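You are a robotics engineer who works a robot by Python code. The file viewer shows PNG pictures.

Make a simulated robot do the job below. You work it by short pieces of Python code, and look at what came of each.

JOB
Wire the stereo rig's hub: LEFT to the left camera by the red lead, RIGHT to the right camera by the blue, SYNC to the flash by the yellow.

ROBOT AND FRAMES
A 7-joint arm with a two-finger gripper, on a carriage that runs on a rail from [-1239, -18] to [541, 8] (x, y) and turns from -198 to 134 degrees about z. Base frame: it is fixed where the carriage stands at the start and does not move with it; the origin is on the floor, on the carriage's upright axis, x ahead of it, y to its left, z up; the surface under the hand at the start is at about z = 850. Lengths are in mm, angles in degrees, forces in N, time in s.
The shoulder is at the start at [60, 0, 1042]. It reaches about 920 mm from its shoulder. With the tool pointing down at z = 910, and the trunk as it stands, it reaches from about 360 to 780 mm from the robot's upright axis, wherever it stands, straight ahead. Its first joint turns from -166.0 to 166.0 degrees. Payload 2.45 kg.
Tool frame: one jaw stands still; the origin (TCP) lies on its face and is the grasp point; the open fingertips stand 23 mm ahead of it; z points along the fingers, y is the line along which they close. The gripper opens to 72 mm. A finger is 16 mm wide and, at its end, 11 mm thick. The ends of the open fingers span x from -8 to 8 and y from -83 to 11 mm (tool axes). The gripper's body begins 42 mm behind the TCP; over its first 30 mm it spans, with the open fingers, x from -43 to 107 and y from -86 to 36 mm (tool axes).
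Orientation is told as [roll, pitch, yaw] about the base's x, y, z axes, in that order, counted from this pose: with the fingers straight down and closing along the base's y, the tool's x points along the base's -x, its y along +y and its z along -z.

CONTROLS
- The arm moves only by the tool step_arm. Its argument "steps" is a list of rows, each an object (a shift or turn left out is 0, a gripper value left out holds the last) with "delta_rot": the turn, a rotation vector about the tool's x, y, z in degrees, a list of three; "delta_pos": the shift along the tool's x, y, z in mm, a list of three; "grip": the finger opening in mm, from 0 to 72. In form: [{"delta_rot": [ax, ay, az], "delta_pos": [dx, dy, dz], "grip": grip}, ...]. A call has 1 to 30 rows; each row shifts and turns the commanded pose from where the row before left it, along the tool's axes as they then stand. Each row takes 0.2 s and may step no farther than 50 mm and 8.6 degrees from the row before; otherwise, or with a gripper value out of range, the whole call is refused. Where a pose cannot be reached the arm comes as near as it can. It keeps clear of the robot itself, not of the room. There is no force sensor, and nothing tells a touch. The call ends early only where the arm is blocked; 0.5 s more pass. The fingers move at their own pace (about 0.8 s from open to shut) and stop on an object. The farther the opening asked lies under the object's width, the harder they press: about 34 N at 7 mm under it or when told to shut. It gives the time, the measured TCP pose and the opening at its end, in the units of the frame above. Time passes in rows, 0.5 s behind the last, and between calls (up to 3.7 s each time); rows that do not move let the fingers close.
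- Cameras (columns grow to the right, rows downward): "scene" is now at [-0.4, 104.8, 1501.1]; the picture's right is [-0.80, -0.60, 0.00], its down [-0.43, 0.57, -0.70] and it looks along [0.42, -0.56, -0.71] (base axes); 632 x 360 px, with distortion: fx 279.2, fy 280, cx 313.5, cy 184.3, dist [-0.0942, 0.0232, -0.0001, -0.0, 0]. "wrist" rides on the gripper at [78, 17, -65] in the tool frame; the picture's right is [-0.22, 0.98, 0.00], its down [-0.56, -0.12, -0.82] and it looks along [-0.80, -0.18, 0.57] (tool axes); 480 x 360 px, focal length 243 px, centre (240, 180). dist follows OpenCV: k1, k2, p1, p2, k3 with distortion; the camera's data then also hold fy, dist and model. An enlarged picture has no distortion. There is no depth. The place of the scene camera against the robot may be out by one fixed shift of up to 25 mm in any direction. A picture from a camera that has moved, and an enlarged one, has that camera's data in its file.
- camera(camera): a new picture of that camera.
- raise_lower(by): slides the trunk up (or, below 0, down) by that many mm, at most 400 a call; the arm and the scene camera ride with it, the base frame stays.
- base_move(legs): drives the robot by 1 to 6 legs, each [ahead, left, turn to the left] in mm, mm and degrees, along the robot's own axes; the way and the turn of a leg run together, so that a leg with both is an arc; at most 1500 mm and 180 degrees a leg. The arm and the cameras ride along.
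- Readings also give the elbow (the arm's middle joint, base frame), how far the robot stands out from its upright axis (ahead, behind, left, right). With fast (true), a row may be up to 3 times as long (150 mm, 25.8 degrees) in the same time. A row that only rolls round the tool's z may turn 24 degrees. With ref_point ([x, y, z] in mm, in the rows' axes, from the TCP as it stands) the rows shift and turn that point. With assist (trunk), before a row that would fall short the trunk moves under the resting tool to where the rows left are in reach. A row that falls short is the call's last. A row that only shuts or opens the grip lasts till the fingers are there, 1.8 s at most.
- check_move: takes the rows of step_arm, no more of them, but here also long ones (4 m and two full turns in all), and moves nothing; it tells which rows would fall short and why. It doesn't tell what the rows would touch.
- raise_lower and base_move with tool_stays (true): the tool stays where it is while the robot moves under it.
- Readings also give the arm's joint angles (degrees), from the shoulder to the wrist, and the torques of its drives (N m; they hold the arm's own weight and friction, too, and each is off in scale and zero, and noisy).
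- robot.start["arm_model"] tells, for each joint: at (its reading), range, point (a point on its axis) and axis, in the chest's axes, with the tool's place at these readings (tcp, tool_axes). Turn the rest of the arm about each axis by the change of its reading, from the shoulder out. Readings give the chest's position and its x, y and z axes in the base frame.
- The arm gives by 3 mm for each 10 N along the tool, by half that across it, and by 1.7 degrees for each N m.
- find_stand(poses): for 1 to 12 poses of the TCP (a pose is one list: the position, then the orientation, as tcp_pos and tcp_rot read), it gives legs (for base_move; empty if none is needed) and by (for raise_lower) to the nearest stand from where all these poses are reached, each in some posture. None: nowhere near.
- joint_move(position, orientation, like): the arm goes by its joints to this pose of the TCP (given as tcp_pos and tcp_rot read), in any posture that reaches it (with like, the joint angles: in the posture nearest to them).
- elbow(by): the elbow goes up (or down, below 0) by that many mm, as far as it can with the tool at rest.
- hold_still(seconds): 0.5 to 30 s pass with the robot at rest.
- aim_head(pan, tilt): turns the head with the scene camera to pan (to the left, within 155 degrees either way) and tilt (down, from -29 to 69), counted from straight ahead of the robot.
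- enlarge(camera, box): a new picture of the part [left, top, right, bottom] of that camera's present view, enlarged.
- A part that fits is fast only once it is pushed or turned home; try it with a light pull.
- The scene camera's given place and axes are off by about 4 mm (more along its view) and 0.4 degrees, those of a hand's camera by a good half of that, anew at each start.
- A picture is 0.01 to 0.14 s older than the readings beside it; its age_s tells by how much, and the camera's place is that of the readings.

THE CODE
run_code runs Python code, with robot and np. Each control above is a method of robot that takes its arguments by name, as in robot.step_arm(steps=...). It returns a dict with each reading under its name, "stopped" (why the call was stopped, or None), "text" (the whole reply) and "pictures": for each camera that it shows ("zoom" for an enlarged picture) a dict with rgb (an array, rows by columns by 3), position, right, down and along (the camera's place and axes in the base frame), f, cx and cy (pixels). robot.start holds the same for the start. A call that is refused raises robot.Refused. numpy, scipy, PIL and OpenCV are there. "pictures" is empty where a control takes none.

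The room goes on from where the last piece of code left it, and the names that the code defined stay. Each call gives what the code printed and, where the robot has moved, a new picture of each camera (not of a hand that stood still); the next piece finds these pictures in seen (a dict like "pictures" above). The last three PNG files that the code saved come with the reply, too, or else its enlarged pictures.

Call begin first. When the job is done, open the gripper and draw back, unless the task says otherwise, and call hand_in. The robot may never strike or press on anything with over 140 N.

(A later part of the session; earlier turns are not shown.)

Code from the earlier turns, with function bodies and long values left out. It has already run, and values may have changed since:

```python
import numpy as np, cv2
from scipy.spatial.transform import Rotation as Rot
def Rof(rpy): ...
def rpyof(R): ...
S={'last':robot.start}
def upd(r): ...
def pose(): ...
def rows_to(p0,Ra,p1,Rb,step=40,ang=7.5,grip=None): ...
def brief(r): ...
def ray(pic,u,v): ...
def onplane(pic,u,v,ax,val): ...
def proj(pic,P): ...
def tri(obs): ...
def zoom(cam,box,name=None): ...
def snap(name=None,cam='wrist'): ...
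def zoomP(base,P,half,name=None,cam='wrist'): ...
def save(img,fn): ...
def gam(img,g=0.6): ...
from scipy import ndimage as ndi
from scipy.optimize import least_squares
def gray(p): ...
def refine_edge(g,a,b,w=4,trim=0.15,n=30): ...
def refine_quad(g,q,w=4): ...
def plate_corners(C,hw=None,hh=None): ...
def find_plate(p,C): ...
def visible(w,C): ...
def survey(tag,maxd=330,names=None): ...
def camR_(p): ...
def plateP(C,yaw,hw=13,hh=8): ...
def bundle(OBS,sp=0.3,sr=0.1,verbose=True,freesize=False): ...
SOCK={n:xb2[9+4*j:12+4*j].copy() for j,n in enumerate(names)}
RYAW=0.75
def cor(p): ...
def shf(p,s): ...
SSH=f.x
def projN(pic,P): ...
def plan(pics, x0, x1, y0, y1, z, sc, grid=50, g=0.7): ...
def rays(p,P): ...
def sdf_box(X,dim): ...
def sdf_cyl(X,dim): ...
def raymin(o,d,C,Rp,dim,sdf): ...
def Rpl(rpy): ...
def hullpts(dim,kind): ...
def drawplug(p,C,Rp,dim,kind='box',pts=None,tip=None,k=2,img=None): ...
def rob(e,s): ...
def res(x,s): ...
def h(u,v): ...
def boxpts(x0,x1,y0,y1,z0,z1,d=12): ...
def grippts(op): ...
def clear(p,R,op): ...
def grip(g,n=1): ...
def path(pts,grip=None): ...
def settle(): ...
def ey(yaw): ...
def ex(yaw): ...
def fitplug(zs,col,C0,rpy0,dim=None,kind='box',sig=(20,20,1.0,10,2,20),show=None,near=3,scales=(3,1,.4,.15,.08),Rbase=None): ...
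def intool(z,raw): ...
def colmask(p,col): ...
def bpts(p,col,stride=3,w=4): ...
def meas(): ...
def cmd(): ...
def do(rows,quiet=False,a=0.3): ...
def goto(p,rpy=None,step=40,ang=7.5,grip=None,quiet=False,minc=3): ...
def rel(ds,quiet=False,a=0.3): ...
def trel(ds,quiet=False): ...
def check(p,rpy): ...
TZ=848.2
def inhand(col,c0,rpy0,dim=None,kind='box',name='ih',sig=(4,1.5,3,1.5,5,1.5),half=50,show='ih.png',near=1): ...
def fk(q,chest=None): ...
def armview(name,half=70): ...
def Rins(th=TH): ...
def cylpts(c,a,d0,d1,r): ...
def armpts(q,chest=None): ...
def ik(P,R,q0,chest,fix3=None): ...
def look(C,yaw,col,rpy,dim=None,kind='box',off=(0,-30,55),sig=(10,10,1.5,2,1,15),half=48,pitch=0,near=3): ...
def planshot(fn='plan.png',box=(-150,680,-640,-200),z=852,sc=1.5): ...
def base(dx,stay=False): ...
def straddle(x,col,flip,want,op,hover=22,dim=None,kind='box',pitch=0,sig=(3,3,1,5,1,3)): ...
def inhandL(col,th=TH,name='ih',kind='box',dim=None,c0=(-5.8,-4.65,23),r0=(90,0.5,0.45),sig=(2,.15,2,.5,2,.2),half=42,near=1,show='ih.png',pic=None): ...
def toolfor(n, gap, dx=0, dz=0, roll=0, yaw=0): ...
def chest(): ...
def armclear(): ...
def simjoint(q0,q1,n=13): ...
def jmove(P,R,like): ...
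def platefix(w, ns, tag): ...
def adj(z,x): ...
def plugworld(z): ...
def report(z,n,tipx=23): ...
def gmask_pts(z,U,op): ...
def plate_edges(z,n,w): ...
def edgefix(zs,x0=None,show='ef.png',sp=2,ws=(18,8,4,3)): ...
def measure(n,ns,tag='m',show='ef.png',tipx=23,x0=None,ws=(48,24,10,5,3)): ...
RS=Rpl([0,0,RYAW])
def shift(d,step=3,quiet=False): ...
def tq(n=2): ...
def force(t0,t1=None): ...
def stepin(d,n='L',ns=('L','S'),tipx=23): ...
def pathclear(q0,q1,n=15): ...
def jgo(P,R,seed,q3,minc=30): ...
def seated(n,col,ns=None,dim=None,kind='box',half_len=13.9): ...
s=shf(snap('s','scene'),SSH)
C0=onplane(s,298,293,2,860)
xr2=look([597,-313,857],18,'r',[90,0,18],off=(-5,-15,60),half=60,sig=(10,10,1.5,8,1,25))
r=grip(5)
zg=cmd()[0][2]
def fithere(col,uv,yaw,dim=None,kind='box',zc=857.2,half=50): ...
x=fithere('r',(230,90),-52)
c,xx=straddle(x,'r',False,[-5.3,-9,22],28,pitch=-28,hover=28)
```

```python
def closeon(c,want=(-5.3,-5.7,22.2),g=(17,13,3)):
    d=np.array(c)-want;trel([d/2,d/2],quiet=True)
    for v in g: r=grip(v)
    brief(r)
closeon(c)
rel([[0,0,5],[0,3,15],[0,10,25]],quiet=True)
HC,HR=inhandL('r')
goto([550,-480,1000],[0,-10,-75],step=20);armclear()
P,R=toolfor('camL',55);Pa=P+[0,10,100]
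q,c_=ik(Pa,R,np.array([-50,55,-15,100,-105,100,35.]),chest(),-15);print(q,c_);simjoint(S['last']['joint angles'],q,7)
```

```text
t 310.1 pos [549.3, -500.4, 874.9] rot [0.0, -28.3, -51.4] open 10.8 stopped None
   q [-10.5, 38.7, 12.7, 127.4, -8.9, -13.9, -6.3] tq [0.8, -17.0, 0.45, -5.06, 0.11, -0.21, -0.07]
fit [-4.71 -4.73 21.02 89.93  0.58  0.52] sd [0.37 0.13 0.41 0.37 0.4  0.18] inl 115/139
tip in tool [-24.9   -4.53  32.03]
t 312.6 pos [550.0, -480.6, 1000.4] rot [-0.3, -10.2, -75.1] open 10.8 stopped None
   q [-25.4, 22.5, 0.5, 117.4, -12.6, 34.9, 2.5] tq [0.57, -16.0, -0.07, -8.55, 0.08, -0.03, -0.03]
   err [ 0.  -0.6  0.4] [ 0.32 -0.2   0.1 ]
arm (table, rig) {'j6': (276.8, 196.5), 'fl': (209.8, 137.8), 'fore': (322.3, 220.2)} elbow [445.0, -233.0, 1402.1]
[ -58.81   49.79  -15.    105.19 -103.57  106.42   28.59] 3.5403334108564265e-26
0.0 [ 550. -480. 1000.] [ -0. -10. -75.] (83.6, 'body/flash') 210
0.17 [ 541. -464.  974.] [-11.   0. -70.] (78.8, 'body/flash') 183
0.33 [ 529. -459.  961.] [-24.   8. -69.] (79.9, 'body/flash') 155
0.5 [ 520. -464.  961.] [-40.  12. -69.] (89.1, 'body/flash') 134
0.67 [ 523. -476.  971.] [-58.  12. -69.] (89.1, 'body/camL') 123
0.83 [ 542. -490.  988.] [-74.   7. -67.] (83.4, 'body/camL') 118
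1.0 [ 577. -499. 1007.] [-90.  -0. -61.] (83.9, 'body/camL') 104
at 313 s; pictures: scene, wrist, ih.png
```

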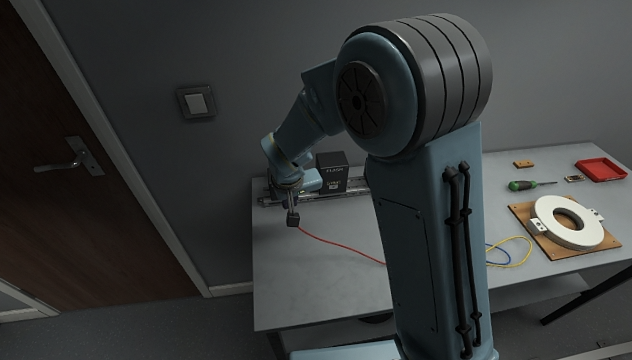

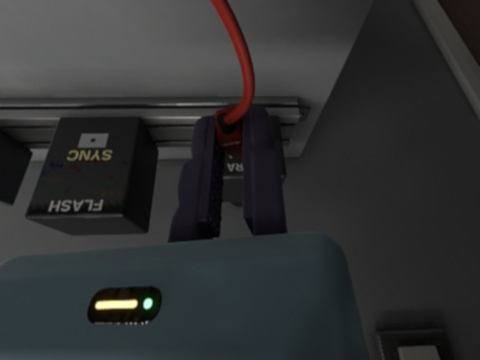

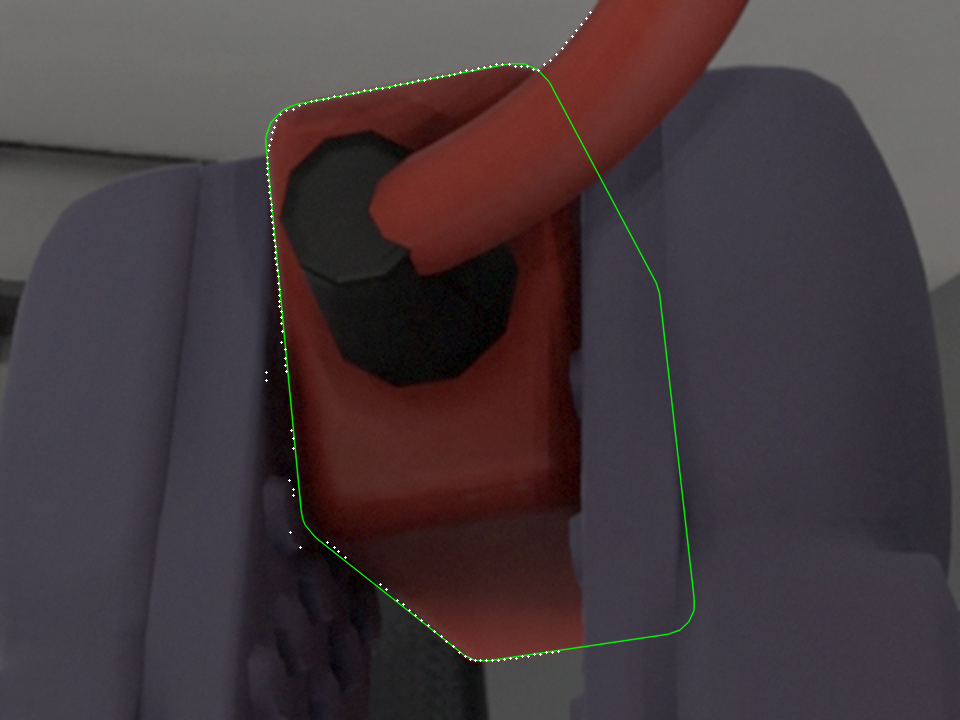

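```python
jmove(Pa,R,q)
P,R=toolfor('camL',18)
goto(P+[0,20,65],R,step=15);armclear()
goto(P+[0,0,30],R,step=10);armclear();settle()
HC,HR=inhandL('r')
tip,sh,e,cam=measure('camL',['camL'])
```

```text
t 316.7 pos [577.9, -498.5, 1007.0] rot [-90.3, -0.6, -60.6] open 10.8 stopped None
   q [-59.0, 50.1, -15.2, 105.0, -103.4, 106.3, 28.7] tq [0.41, -21.99, -3.57, -5.74, -0.36, 0.44, 0.0]
arm (table, rig) {'j6': (102.3, 179.5), 'fl': (115.7, 111.9), 'fore': (160.0, 206.5)} elbow [646.1, -245.9, 1273.1]
t 317.8 pos [578.2, -524.6, 971.6] rot [-90.3, -0.5, -60.7] open 10.8 stopped None
   q [-56.6, 55.6, -14.9, 99.8, -103.2, 104.6, 29.8] tq [0.55, -23.0, -3.45, -5.75, -0.46, 0.44, 0.02]
   err [ 0.58  1.07 -0.02] [0.12 0.03 0.01]
arm (table, rig) {'j6': (68.5, 153.8), 'fl': (82.0, 85.5), 'fore': (126.4, 175.5)} elbow [653.1, -269.1, 1241.0]
t 319.2 pos [578.8, -546.3, 936.4] rot [-90.3, -0.5, -60.7] open 10.8 stopped None
   q [-54.6, 61.1, -14.7, 94.7, -103.0, 103.3, 30.7] tq [0.68, -24.03, -3.48, -5.7, -0.46, 0.47, 0.03]
   err [ 1.18 -0.63 -0.22] [0.12 0.03 0.01]
arm (table, rig) {'j6': (32.5, 124.5), 'fl': (46.0, 61.5), 'fore': (90.6, 151.7)} elbow [659.1, -292.9, 1205.8]
fit [-4.66 -4.69 21.23 89.93  0.07  0.53] sd [0.36 0.13 0.4  0.37 0.41 0.19] inl 107/144
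tip in tool [-24.95  -4.48  32.06]
fix [ 1.74 -0.11  0.56  0.    0.04  0.02] sd [0.28 0.18 0.31] n [[39, 24, 39, 24]] med px 0.04
tip (x,out,z) [ 3.71  7.86 30.29] shoulder [ 3.62 16.96 30.28] roll,pitch,yaw [-0.08 -0.06  0.52]
at 320 s; pictures: scene, wrist, ih.png, ef.png
```

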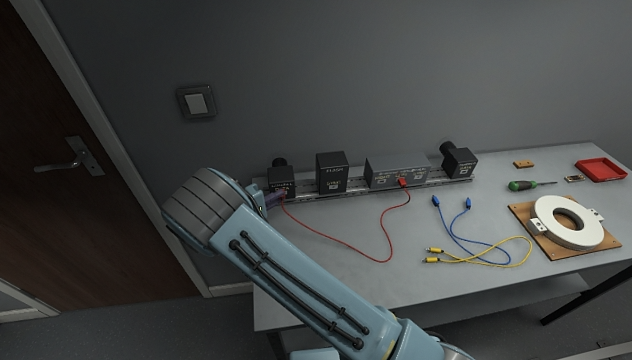

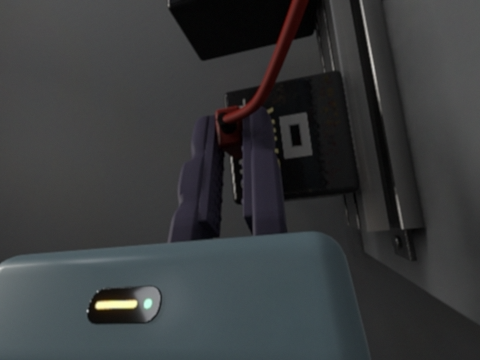

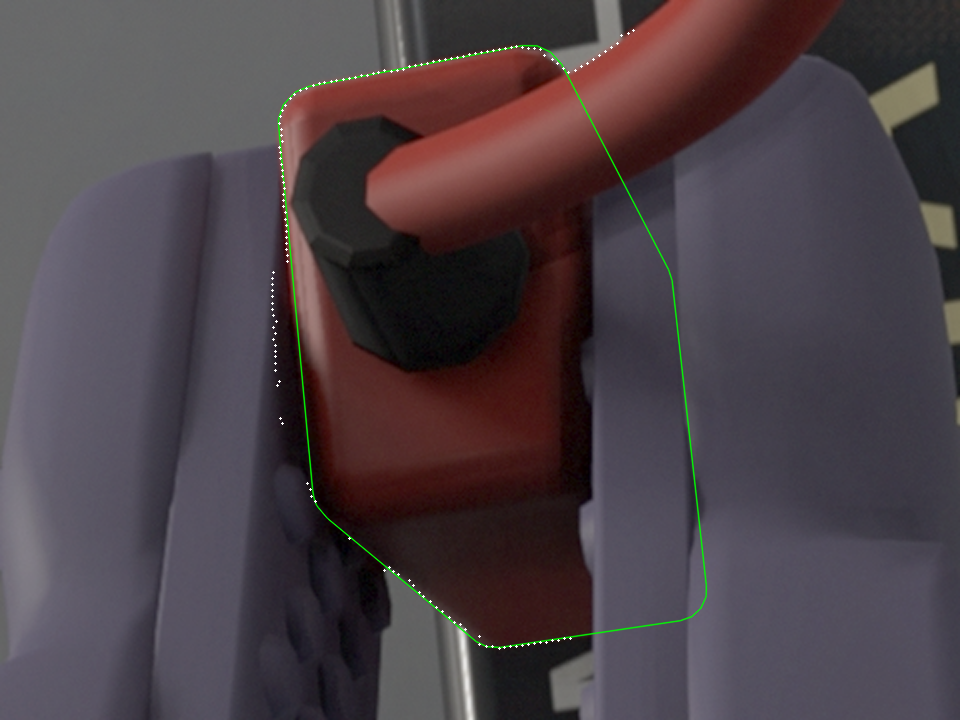

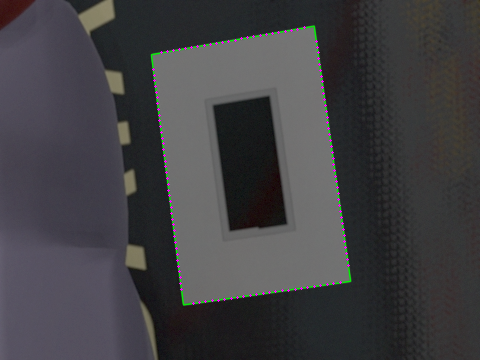

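```python
def align(tip,e,want,step=3,tipx=23,rot=True):
    p,R=cmd();Rp=R@HR;T=p+R@HC+Rp[:,0]*tipx
    Rw=Rpl([0,0,-90+RYAW]);dR=Rw@Rot.from_euler('xyz',e,degrees=True).as_matrix().T@Rw.T if rot else np.eye(3)
    R2=dR@R;T2=T+RS@(np.array(want,float)-tip);p2=T2-R2@(HC+HR[:,0]*tipx)
    return do(rows_to(p,R,p2,R2,step,2),a=0.0)
FACE=dict(camL=(-36,36,-28,36),camR=(-36,36,-28,42),flash=(-40,40,-28,72),L=(-88,88,-28,38),R=(-148,28,-28,38),S=(-28,148,-28,38))
def facebox(w,n):
    a,b,c,d=FACE[n];U=np.array([proj(w,SOCK[n]+RS@[x,0,z]) for x in(max(a,-45),min(b,45)) for z in(c,d)]);l,t=np.maximum(U.min(0),0);r_,b_=np.minimum(U.max(0),[480,240])
    return [int(l),int(t),int(r_),int(b_)]
def hp(z): g=np.log(z['rgb'].astype(np.float32).mean(2)+12);return cv2.GaussianBlur(g,(0,0),1.3)-cv2.GaussianBlur(g,(0,0),6)
def setref(n,cam_fix):
    w=snap('tr');z=adj(cor(zoom('wrist',facebox(adj(cor(w),cam_fix),n))),cam_fix);H=hp(z);gy,gx=np.gradient(H);G=np.hypot(gx,gy)
    bad=cv2.dilate(colmask(z,'r')|colmask(z,'b'),np.ones((19,19)));G[bad>0]=0;G[:8]=0;G[-8:]=0;G[:,:8]=0;G[:,-8:]=0
    U=np.argwhere(G>0.035)[:,::-1].astype(float)[::2]
    ok=np.ones(len(U),bool)
    for d in([0,0],[7,0],[-7,0],[0,7],[0,-7]): ok&=gmask_pts(z,U+d,S['last']['opening'])
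    U=U[ok];D=rays(z,U);nrm=RS[:,1];X=z['position']+D*(((SOCK[n]-z['position'])@nrm)/(D@nrm))[:,None];L=(X-SOCK[n])@RS;a,b,c,d=FACE[n]
    k=(L[:,0]>a)&(L[:,0]<b)&(L[:,2]>c)&(L[:,2]<d);S['ref']=dict(n=n,X=X[k],I=H[U[k,1].astype(int),U[k,0].astype(int)],cam=adj(cor(w),cam_fix));print('ref points',k.sum())
    im=gam(z['rgb'],.6).copy();im[U[k,1].astype(int),U[k,0].astype(int)]=(255,0,255);save(im,'ref.png')
def track(guess,tipx=23):
    rf=S['ref'];n=rf['n'];w=cor(snap('tk'));x=np.r_[guess-w['position'],0,0,0];z=cor(zoom('wrist',facebox(adj(w,x),n)));H=hp(z)
    def f(x,H,s):
        u,v,_=projN(adj(z,x),rf['X']);I=ndi.map_coordinates(H,[v,u],order=1,mode='nearest');return np.r_[rob(I-rf['I'],s)/0.25,x[3:]/0.1]
    best=min(((np.sum(f(x+np.r_[RS@[a,b,c],0,0,0],H,.1)**2),(a,b,c)) for a in np.arange(-1.5,1.6,.5) for b in np.arange(-3,3.1,1) for c in np.arange(-1.5,1.6,.5)))
    x=x+np.r_[RS@np.array(best[1]),0,0,0];s=least_squares(f,x,args=(H,.08),diff_step=None);x=s.x
    u,v,_=projN(adj(z,x),rf['X']);I=ndi.map_coordinates(H,[v,u],order=1,mode='nearest');print('ncc %.2f'%np.corrcoef(I,rf['I'])[0,1],end=' ')
    cam=adj(w,x);S['fix']=x;S['cam']=cam;return report(cam,n,tipx)
align(tip,e,[-0.4,7,-0.2],step=4);armclear();settle()
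HC,HR=inhandL('r',show=None)
tip,sh,e,cam=measure('camL',['camL'],x0=S['fix'],ws=(24,10,5,3))
```

```text
t 321.5 pos [573.2, -548.6, 903.5] rot [-90.3, -0.6, -61.3] open 10.8 stopped None
   q [-53.5, 64.8, -14.1, 93.3, -102.5, 102.7, 33.3] tq [0.39, -24.49, -3.82, -5.74, -0.37, 0.54, 0.01]
   err [-1.02 -1.68 -2.62] [0.19 0.11 0.12]
arm (table, rig) {'j6': (0.7, 115.5), 'fl': (14.5, 46.5), 'fore': (61.2, 139.3)} elbow [666.8, -302.7, 1182.9]
fit [-4.51 -4.7  21.11 90.16  0.22  0.46] sd [0.35 0.13 0.39 0.37 0.4  0.18] inl 108/136
tip in tool [-24.78  -4.51  31.99]
fix [ 1.61 -0.11  0.53 -0.    0.    0.  ] sd [0.75 4.83 1.13] n [[0, 6, 17, 0]] med px 0.03
tip (x,out,z) [-3.05  5.75 -1.16] shoulder [-3.03 14.85 -1.19] roll,pitch,yaw [ 0.14 -0.14 -0.13]
at 322 s; pictures: scene, wrist, ef.png
```

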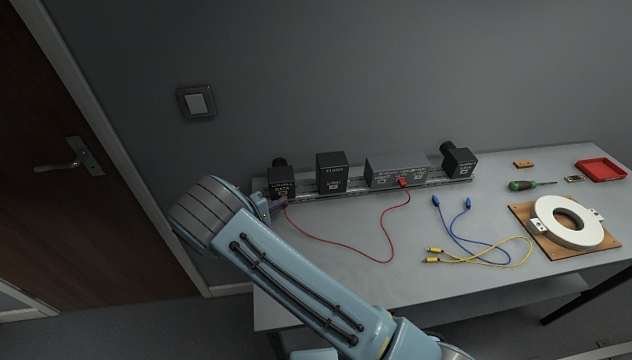

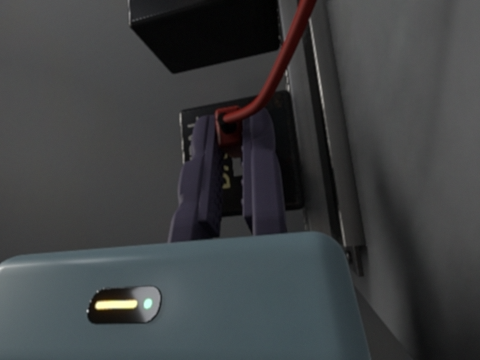

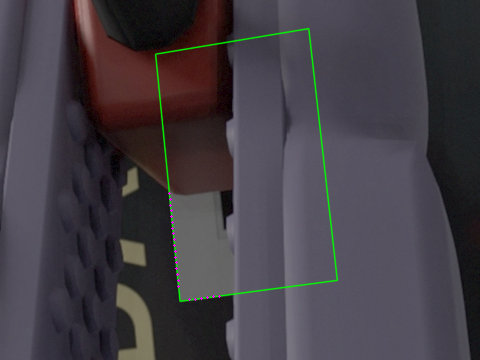

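```python
def servo(n,ns,want,tol=0.3,it=5,tipx=23,useout=True):
    global tip,sh,e,cam
    for i in range(it):
        d=np.array(want)-tip
        if abs(d[0])<tol and abs(d[2])<tol and abs(d[1])<1.2: break
        if abs(d[1])<1.2: d[1]=0
        shift(d,1.5,quiet=True);settle();tip,sh,e,cam=measure(n,ns,x0=S['fix'],ws=(30,12,5,3),tipx=tipx)
servo('camL',['camL'],[-0.4,3.5,-0.2])
setref('camL',S['fix']);S['cam']=cam;T0=tq()
```

```text
fix [ 0.89 -5.77  2.16 -0.    0.    0.01] sd [0.31 0.63 0.32] n [[0, 4, 9, 1]] med px 0.03
tip (x,out,z) [-0.59 -0.9   2.03] shoulder [-0.56  8.2   2.01] roll,pitch,yaw [ 0.08 -0.15 -0.19]
fix [ 1.59 -0.01  1.15 -0.    0.    0.  ] sd [0.87 4.81 1.13] n [[0, 6, 10, 0]] med px 0.02
tip (x,out,z) [ 1.31  9.07 -1.68] shoulder [ 1.34 18.17 -1.72] roll,pitch,yaw [ 0.22 -0.28 -0.18]
fix [ 0.92 -0.14  0.01  0.    0.    0.  ] sd [0.83 4.83 1.08] n [[0, 4, 11, 0]] med px 0.03
tip (x,out,z) [-0.31  4.63  0.5 ] shoulder [-0.3  13.73  0.48] roll,pitch,yaw [ 0.18 -0.15 -0.06]
fix [ 1.18  0.1   1.36 -0.    0.    0.  ] sd [0.84 4.83 1.09] n [[0, 5, 11, 0]] med px 0.01
tip (x,out,z) [-0.55  3.14  0.54] shoulder [-0.54 12.24  0.5 ] roll,pitch,yaw [ 0.12 -0.21 -0.1 ]
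fix [ 1.01 -0.18 -0.06  0.    0.    0.  ] sd [0.84 4.82 1.13] n [[0, 6, 11, 0]] med px 0.02
tip (x,out,z) [-0.32  4.42 -0.81] shoulder [-0.29 13.52 -0.85] roll,pitch,yaw [ 0.17 -0.25 -0.18]
ref points 1313
at 330 s; pictures: scene, wrist, ef.png, ref.png
```

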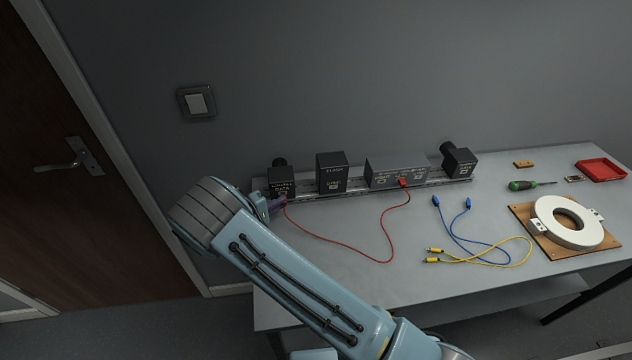

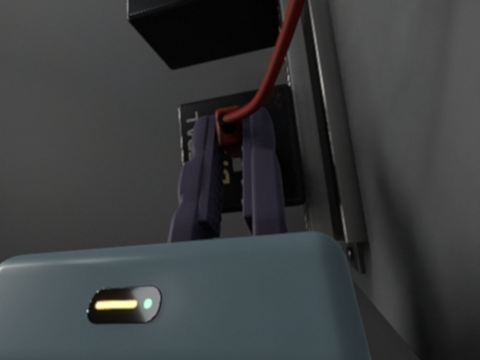

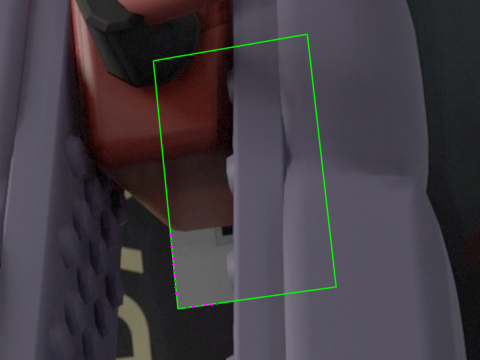

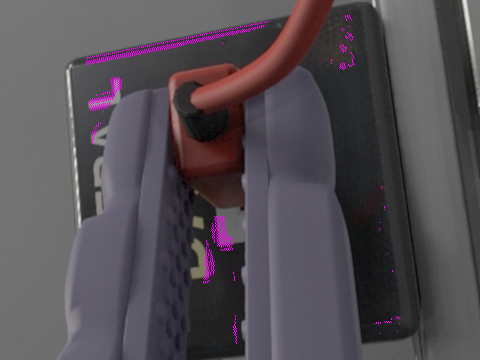

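```python
def stept(d,tipx=23):
    global tip,sh,e
    g=S['cam']['position']+RS@np.array(d,float)*0.7
    shift(d,1.25,quiet=True);t=tq(1);tip,sh,e=track(g,tipx);F=force(T0,t);return F
F=stept([0,-2.5,0.3])
for k in range(3):
    F=stept([0,-2.2,0])
    if np.linalg.norm(F)>7: break
```

```text
ncc 0.99 tip (x,out,z) [-0.47  2.72 -0.76] shoulder [-0.44 11.82 -0.79] roll,pitch,yaw [ 0.2  -0.21 -0.22]
   force on plug [ 0.1 -0.1 -0.1] dtq [ 0.06 -0.14  0.    0.1   0.02  0.01  0.02]
ncc 0.99 tip (x,out,z) [-0.57  0.74 -0.89] shoulder [-0.56  9.84 -0.91] roll,pitch,yaw [ 0.15 -0.13 -0.05]
   force on plug [-0.4 -0.2 -0.1] dtq [-0.15 -0.32  0.21 -0.12  0.02 -0.02  0.02]
ncc 0.99 tip (x,out,z) [-0.83 -1.09 -0.25] shoulder [-0.78  8.01 -0.29] roll,pitch,yaw [ 0.17 -0.27 -0.3 ]
   force on plug [-0.2  1.9  0.1] dtq [ 0.43 -0.45 -0.08 -0.45 -0.3  -0.3  -0.01]
ncc 0.99 tip (x,out,z) [-0.84 -2.57 -0.22] shoulder [-0.77  6.53 -0.27] roll,pitch,yaw [ 0.21 -0.31 -0.39]
   force on plug [ 0.1  4.9 -0.3] dtq [ 1.18 -0.84 -0.76 -1.14 -0.74 -0.64 -0.02]
at 334 s; pictures: scene, wrist, 605_zoom.png, 609_zoom.png, 613_zoom.png
```

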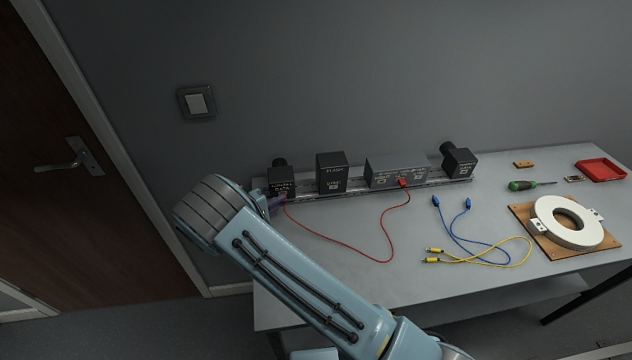

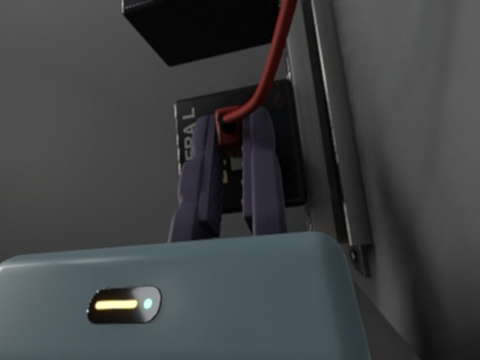

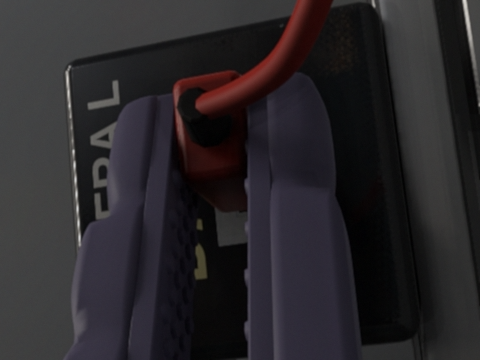

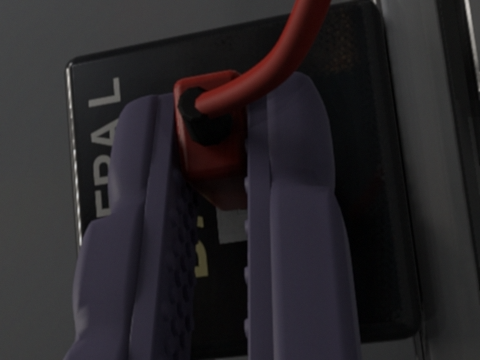

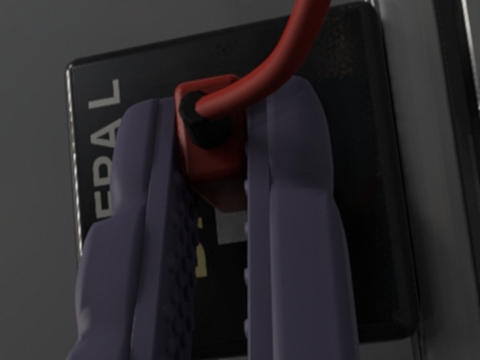

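```python
for k in range(9):
    d0=tip[1];F=stept([np.clip(F[0]*.15,-.5,.5),-2.2,np.clip(F[2]*.15,-.5,.5)])
    if np.linalg.norm(F)>18: break
```

```text
ncc 0.98 tip (x,out,z) [-0.51 -3.98 -0.3 ] shoulder [-0.43  5.12 -0.38] roll,pitch,yaw [ 0.19 -0.5  -0.47]
   force on plug [0.4 8.7 2.1] dtq [ 2.03  0.   -0.92 -1.53 -1.08 -1.34 -0.06]
ncc 0.96 tip (x,out,z) [-0.5  -7.39 -0.1 ] shoulder [-0.4   1.71 -0.15] roll,pitch,yaw [ 0.28 -0.33 -0.62]
   force on plug [-1.1  9.  -0.4] dtq [ 1.24 -1.22 -1.21 -2.3  -1.46 -1.27 -0.04]
ncc 0.94 tip (x,out,z) [ 0.17 -7.14 -0.49] shoulder [ 0.25  1.96 -0.52] roll,pitch,yaw [ 0.38 -0.18 -0.46]
   force on plug [ 0.2  9.  -0.7] dtq [ 1.99 -1.23 -1.62 -2.03 -1.42 -1.14 -0.01]
ncc 0.93 tip (x,out,z) [ 0.21 -7.93 -0.53] shoulder [ 0.3   1.17 -0.55] roll,pitch,yaw [ 0.38 -0.13 -0.59]
   force on plug [ 0.2 13.1 -0.8] dtq [ 2.77 -1.69 -2.37 -2.97 -1.98 -1.7  -0.04]
ncc 0.93 tip (x,out,z) [-0.59 -9.29 -0.1 ] shoulder [-0.47 -0.19 -0.15] roll,pitch,yaw [ 0.24 -0.31 -0.79]
   force on plug [-2.  17.9 -0.6] dtq [ 2.5  -2.14 -2.5  -4.56 -2.89 -2.55 -0.04]
at 340 s; pictures: scene, wrist, 626_zoom.png, 630_zoom.png, 634_zoom.png
```

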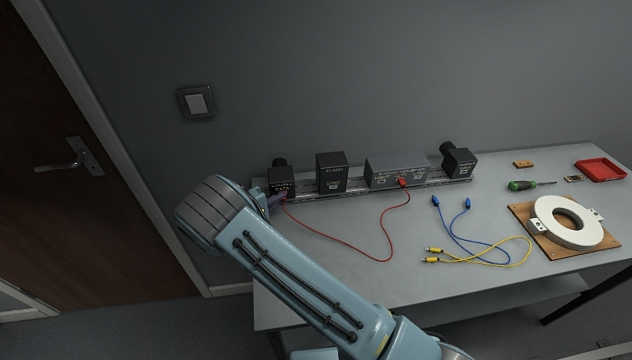

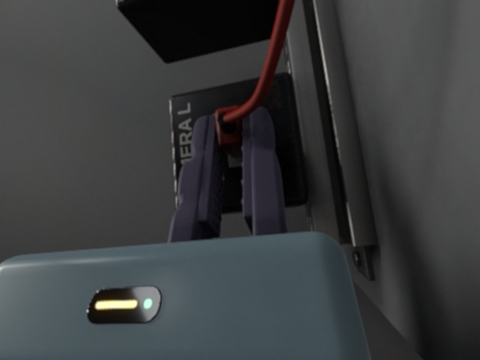

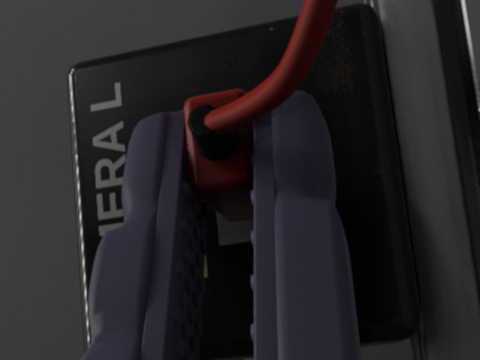

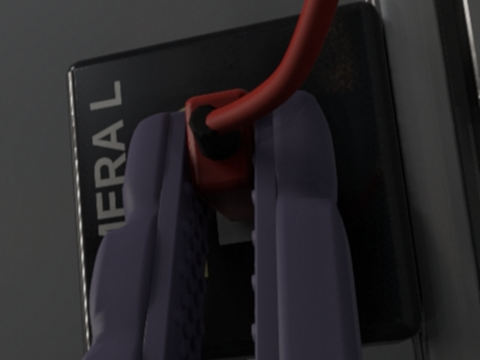

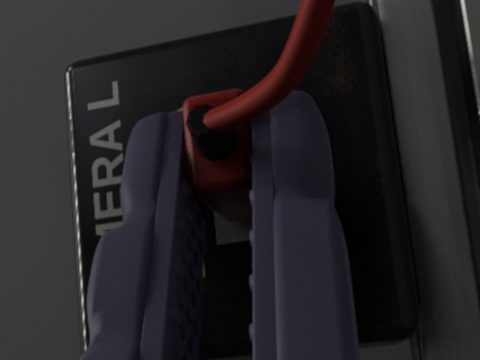

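```python
setref('camL',S['fix'])
F=stept([0,-1.8,0]);print('unload')
F=stept([0,4,0]);F=stept([0,3,0])
for k in range(6):
    if F[1]<-2.8: break
    F=stept([0,1.2,0])
```

```text
ref points 2002
ncc 1.00 tip (x,out,z) [-0.64 -9.4  -0.06] shoulder [-0.47 -0.31 -0.11] roll,pitch,yaw [ 0.26 -0.33 -1.04]
   force on plug [-2.1 23.3 -0.2] dtq [ 3.51 -2.56 -3.22 -5.56 -3.73 -3.36 -0.08]
unload
ncc 1.00 tip (x,out,z) [-0.64 -9.48 -0.05] shoulder [-0.52 -0.38 -0.11] roll,pitch,yaw [ 0.24 -0.38 -0.72]
   force on plug [-1.9 15.2  2.1] dtq [ 1.96 -0.46 -1.48 -3.62 -2.24 -2.38 -0.08]
ncc 1.00 tip (x,out,z) [-0.65 -9.66  0.03] shoulder [-0.6  -0.56 -0.04] roll,pitch,yaw [ 0.26 -0.41 -0.31]
   force on plug [-0.3  3.6  1.7] dtq [ 0.65  0.23 -0.03 -0.77 -0.36 -0.68 -0.04]
ncc 1.00 tip (x,out,z) [-0.63 -9.6  -0.01] shoulder [-0.62 -0.5  -0.05] roll,pitch,yaw [ 0.24 -0.24 -0.05]
   force on plug [-0.3 -2.2  2.7] dtq [-0.53  1.16  1.17  0.73  0.6  -0.02 -0.06]
ncc 1.00 tip (x,out,z) [-0.45 -9.18 -0.2 ] shoulder [-0.47 -0.09 -0.24] roll,pitch,yaw [ 0.22 -0.28  0.11]
   force on plug [-0.3 -2.2  2.7] dtq [-0.39  1.14  1.27  0.61  0.62 -0.01 -0.02]
ncc 1.00 tip (x,out,z) [-0.55 -9.46 -0.06] shoulder [-0.59 -0.36 -0.08] roll,pitch,yaw [ 0.24 -0.13  0.26]
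   force on plug [-0.3 -7.5  0. ] dtq [-1.36  0.28  1.54  1.49  1.16  0.94  0.02]
at 346 s; pictures: scene, wrist, ref.png
```

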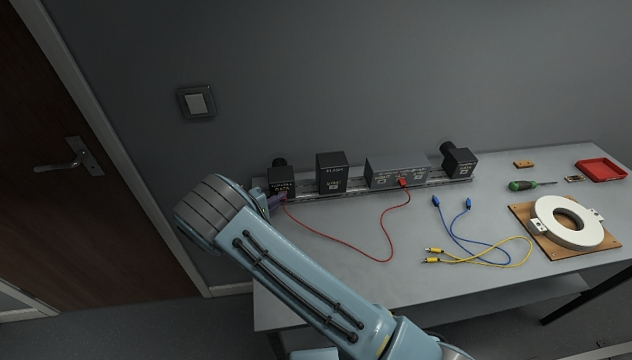

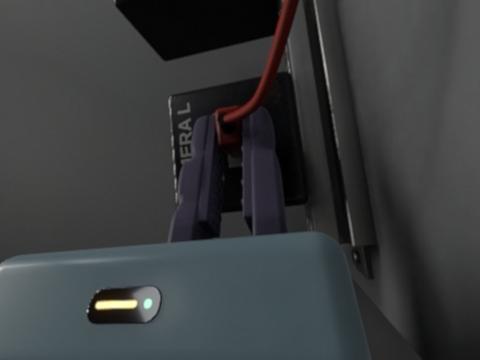

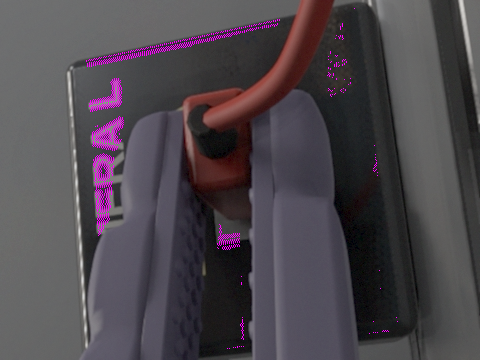

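```python
def relax(step):
    F=step([0,-4,0]);F=step([0,-3,0])
    for k in range(5):
        if F[1]<2.5: break
        F=step([0,min(3,max(1.2,F[1]*.3)),0])
    return F
def letgo():
    grip(24);settle();force(T0)
    shift([0,0,-2.5],1.25,quiet=True)
    trel([[0,0,-4],[0,0,-8],[0,0,-10],[0,0,-10]],quiet=True)
    rel([[0,0,10],[0,3,15],[0,5,20]],quiet=True);armclear()
    goto(cmd()[0]+[0,45,70],step=20,quiet=True);armclear()
relax(stept);letgo()
jgo([560,-490,1040],[0,0,-90],[-25,25,0,110,-15,55,10],0)
grip(60);goto([596,-552,955],[0,15,-90],quiet=True);settle()
xx=seated('camL','r')
```

```text
ncc 1.00 tip (x,out,z) [-0.49 -9.18 -0.17] shoulder [-0.47 -0.08 -0.19] roll,pitch,yaw [ 0.25 -0.08 -0.1 ]
   force on plug [0.1 2.7 0.1] dtq [ 0.74 -0.26 -0.36 -0.69 -0.36 -0.36  0.  ]
ncc 1.00 tip (x,out,z) [-0.65 -9.54 -0.03] shoulder [-0.55 -0.44 -0.07] roll,pitch,yaw [ 0.23 -0.23 -0.64]
   force on plug [ 0.2 13.3  0.5] dtq [ 2.77 -1.04 -2.08 -2.88 -1.9  -1.84 -0.04]
ncc 1.00 tip (x,out,z) [-0.52 -9.33 -0.15] shoulder [-0.47 -0.23 -0.21] roll,pitch,yaw [ 0.2  -0.38 -0.27]
   force on plug [-0.4  5.3  0.2] dtq [ 1.05 -0.67 -0.58 -1.33 -0.76 -0.76 -0.01]
ncc 1.00 tip (x,out,z) [-0.56 -9.42 -0.1 ] shoulder [-0.54 -0.32 -0.13] roll,pitch,yaw [ 0.26 -0.23 -0.09]
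   force on plug [-0.3  0.4  2.6] dtq [ 0.01  1.03  0.73  0.1   0.2  -0.32 -0.04]
   force on plug [-0.3  0.  -0.6] dtq [ 0.   -0.6   0.06 -0.21 -0.06  0.01  0.04]
arm (table, rig) {'j6': (46.9, 144.1), 'fl': (59.5, 79.4), 'fore': (101.7, 171.3)} elbow [667.9, -280.7, 1207.4]
arm (table, rig) {'j6': (117.4, 196.9), 'fl': (129.8, 129.6), 'fore': (171.0, 223.8)} elbow [652.8, -236.4, 1275.1]
to [-26.  24.  -0. 106. -16.  59.   8.] path clear [ 85.1  117.41 993.26]
t 360.2 pos [559.6, -490.3, 1040.7] rot [0.0, -0.1, -90.3] open 24.1 stopped None
   q [-25.2, 24.0, 0.9, 105.4, -16.4, 59.1, 8.2] tq [0.52, -17.13, -0.21, -8.62, 0.14, 0.04, 0.0]
arm (table, rig) {'j6': (320.7, 154.5), 'fl': (259.1, 155.8), 'fore': (356.1, 185.6)} elbow [451.1, -240.3, 1399.5]
fix [ 1.27 -0.35  0.58 -0.    0.   -0.  ] sd [0.31 0.37 0.32] n [[7, 24, 8, 17]] med px 0.03
fit [ 561.67 -578.19  910.66   -2.16    1.03  -90.24] sd [0.15 0.22 0.34 0.78 0.78 0.39] inl 181/272
shoulder (x,out,z) [-0.39 -0.15 -1.04]
at 363 s; pictures: scene, wrist, seat.png
```

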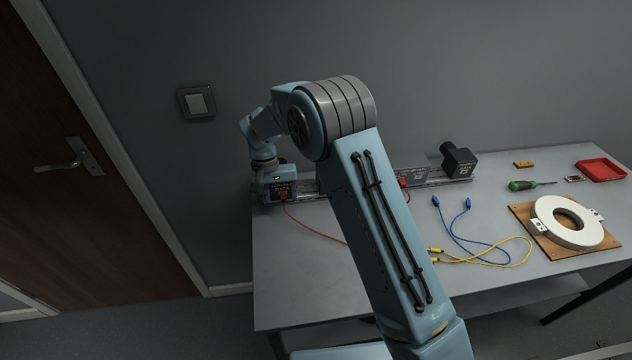

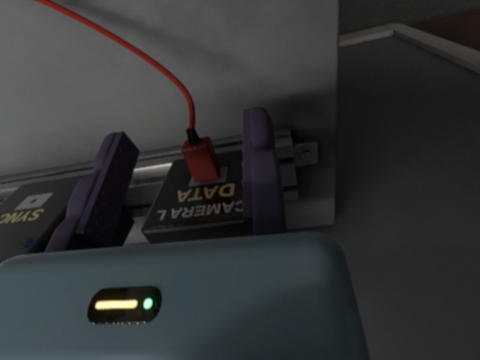

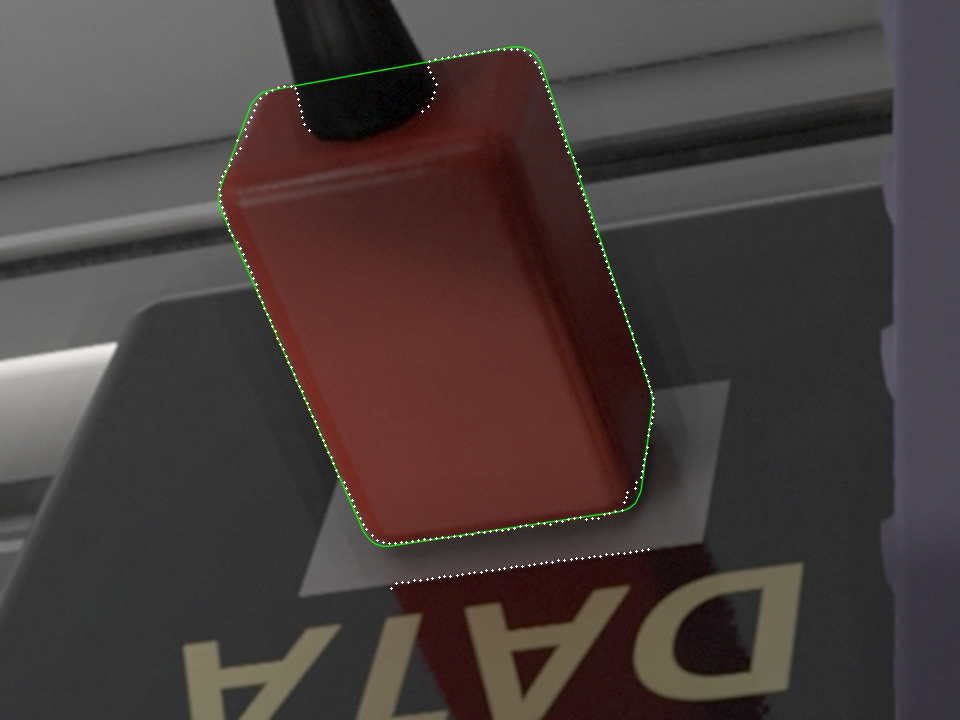

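```python
grip(28);goto([560,-480,1050],[0,0,-90],quiet=True);goto([0,-450,1050],[0,0,-90],quiet=True);armclear()
planshot()
```

```text
arm (table, rig) {'j6': (332.2, 186.9), 'fl': (270.4, 192.0), 'fore': (360.2, 217.9)} elbow [219.6, -248.0, 1369.1]
at 368 s; pictures: scene, wrist, plan.png
```

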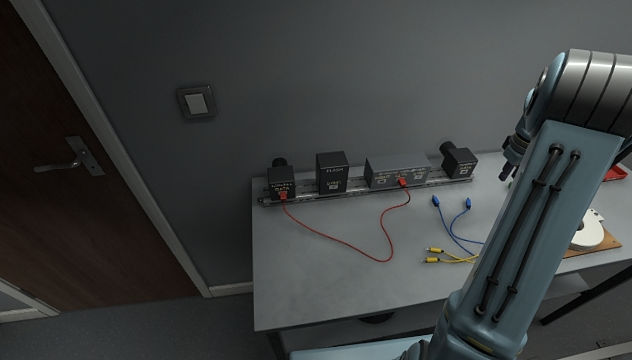

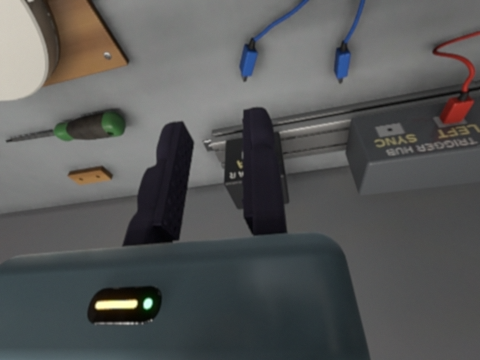

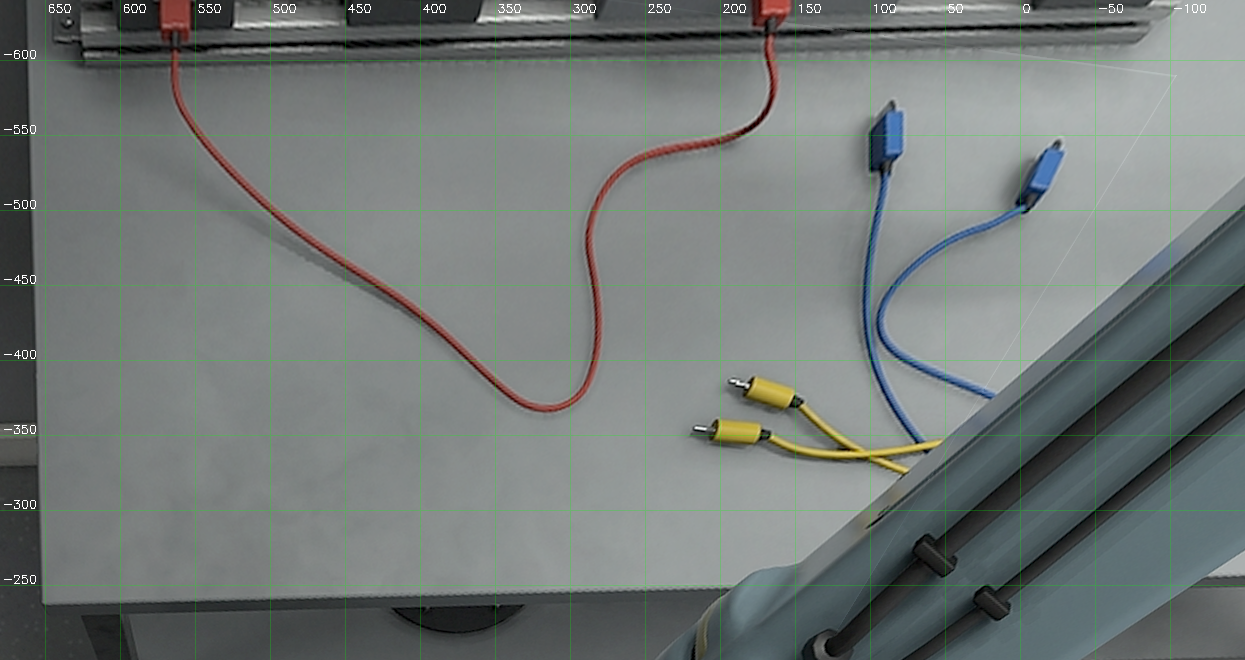

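```python
base(100)
x=look([91,-546,857],-93,'b',[90,0,-93],off=(-8,-14,62),half=55,sig=(10,10,1.5,10,1,25));x[2]=TZ+9.1
c,xx=straddle(x,'b',False,[-5.3,-9,22],28,pitch=-28,hover=28);armclear()
```

```text
t 369.3 pos [97.9, -448.0, 1051.3] rot [0.2, 0.0, -90.1] open 27.9 stopped None
   q [34.2, 31.8, -9.7, 89.8, -12.8, 69.2, -67.2] tq [0.41, -20.16, -1.23, -9.68, 0.07, -0.01, 0.0]
[470.4, 5.8, -92.8] [471.6, 7.4, 1042.3]
fit [  94.4  -536.85  856.4    90.1     0.15  -90.65] sd [0.15 0.37 0.53 0.35 0.73 0.27] inl 151/205
fit [  94.15 -538.14  857.11   90.37   -0.5   -90.12] sd [0.17 0.58 0.2  0.48 0.41 0.41] inl 124/202
in tool [-6.41 -9.02 24.08] yaw err 0.5234658493693161
t 373.8 pos [103.0, -521.0, 875.9] rot [0.1, -27.8, -90.9] open 27.9 stopped None
   q [54.3, 48.9, 19.7, 100.5, 18.1, 15.1, -69.7] tq [-0.15, -22.16, 2.42, -7.66, 0.09, -0.15, -0.08]
arm (table, rig) {'j6': (145.8, 129.0), 'fl': (67.9, 68.8), 'fore': (185.5, 185.0)} elbow [200.8, -242.3, 1282.5]
at 374 s; pictures: scene, wrist, lk.png, g.png
```

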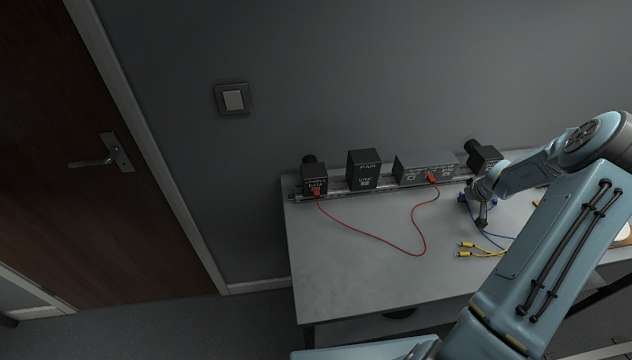

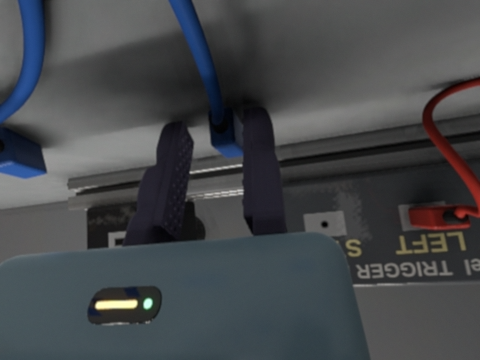

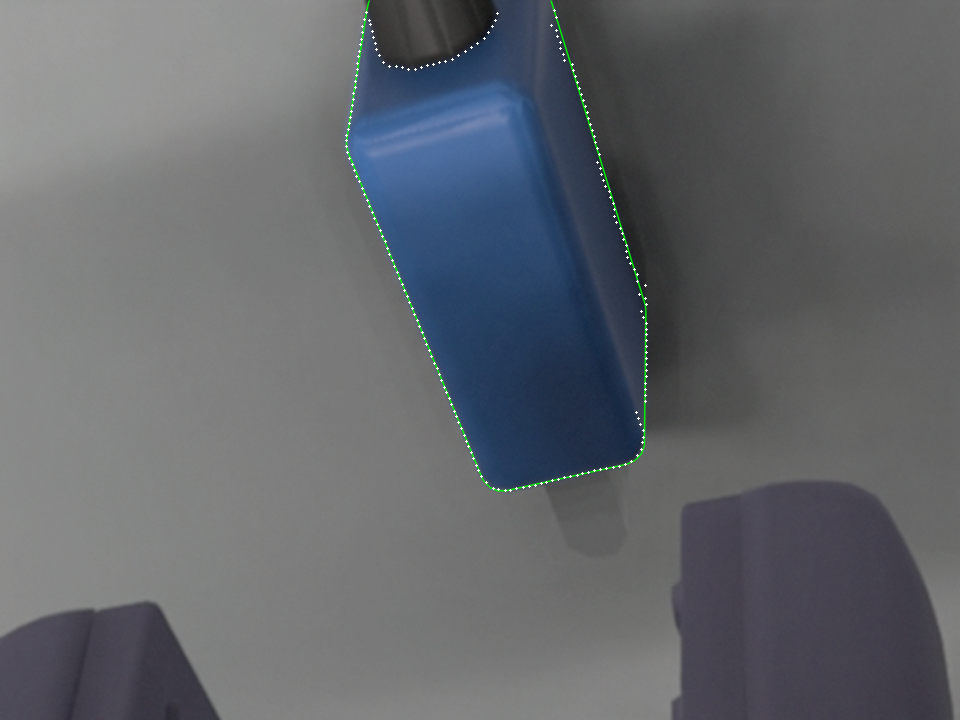

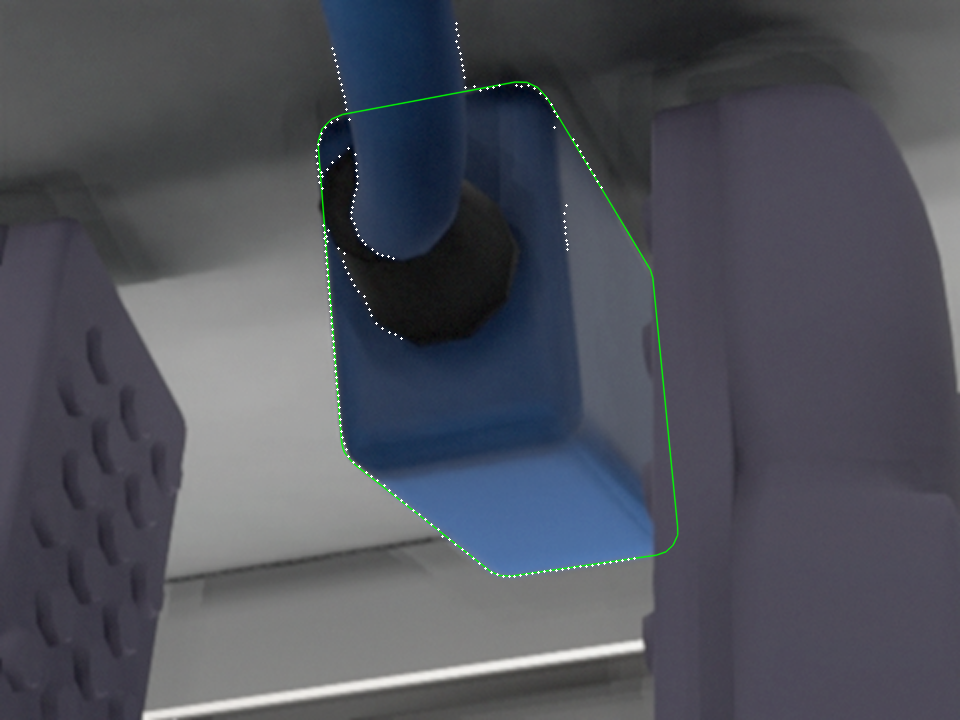

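```python
closeon(c,want=(-5.5,-5.7,22.7))
rel([[0,0,5],[0,3,15],[0,10,25]],quiet=True)
HC,HR=inhandL('b')
goto([160,-480,980],[0,-15,-90],step=20,quiet=True);goto([260,-490,1010],[0,-5,-85],step=20);armclear()
P,R=toolfor('R',55);Pa=P+[0,10,100]
q,c_=ik(Pa,R,np.array([-29,50,-41,133,-144,73,82.]),chest(),-42);print(q,c_);simjoint(S['last']['joint angles'],q,7)
```

```text
t 376.6 pos [100.7, -522.3, 875.1] rot [0.0, -27.8, -90.4] open 10.7 stopped None
   q [54.4, 49.3, 19.7, 99.8, 17.5, 15.7, -70.2] tq [0.24, -22.76, 2.78, -7.47, 0.19, -0.2, -0.04]
fit [-5.19 -4.7  21.95 89.87  0.17  0.47] sd [0.36 0.13 0.39 0.38 0.43 0.18] inl 96/119
tip in tool [-25.47  -4.51  32.8 ]
t 380.6 pos [259.3, -490.3, 1010.5] rot [0.1, -5.2, -85.0] open 10.7 stopped None
   q [23.3, 25.9, -0.9, 108.4, -7.7, 48.2, -47.9] tq [0.0, -17.88, 0.02, -8.42, 0.2, -0.17, 0.04]
   err [-0.7 -0.3  0.5] [-0.1 -0.2 -0. ]
arm (table, rig) {'j6': (290.8, 162.4), 'fl': (225.2, 143.6), 'fore': (330.1, 199.1)} elbow [375.6, -246.1, 1392.0]
[ -30.83   50.13  -42.    133.74 -142.68   72.2    83.09] 4.9642476752011765e-24
0.0 [ 261. -490. 1011.] [  0.  -5. -85.] (99.3, 'mov/hub') 225
0.17 [ 253. -443.  968.] [-12.  12. -90.] (98.1, 'fix/table') 172
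0.33 [ 236. -412.  954.] [-31.  20. -97.] (83.4, 'fix/table') 135
0.5 [ 219. -405.  962.] [ -53.   20. -101.] (93.8, 'fix/table') 117
0.67 [ 214. -424.  981.] [-72.  13. -96.] (97.3, 'upper/table') 114
0.83 [ 233. -461.  999.] [-84.   6. -81.] (102.4, 'body/hub') 117
1.0 [ 277. -502. 1006.] [-90.  -0. -61.] (80.4, 'body/flash') 113
at 381 s; pictures: scene, wrist, ih.png
```

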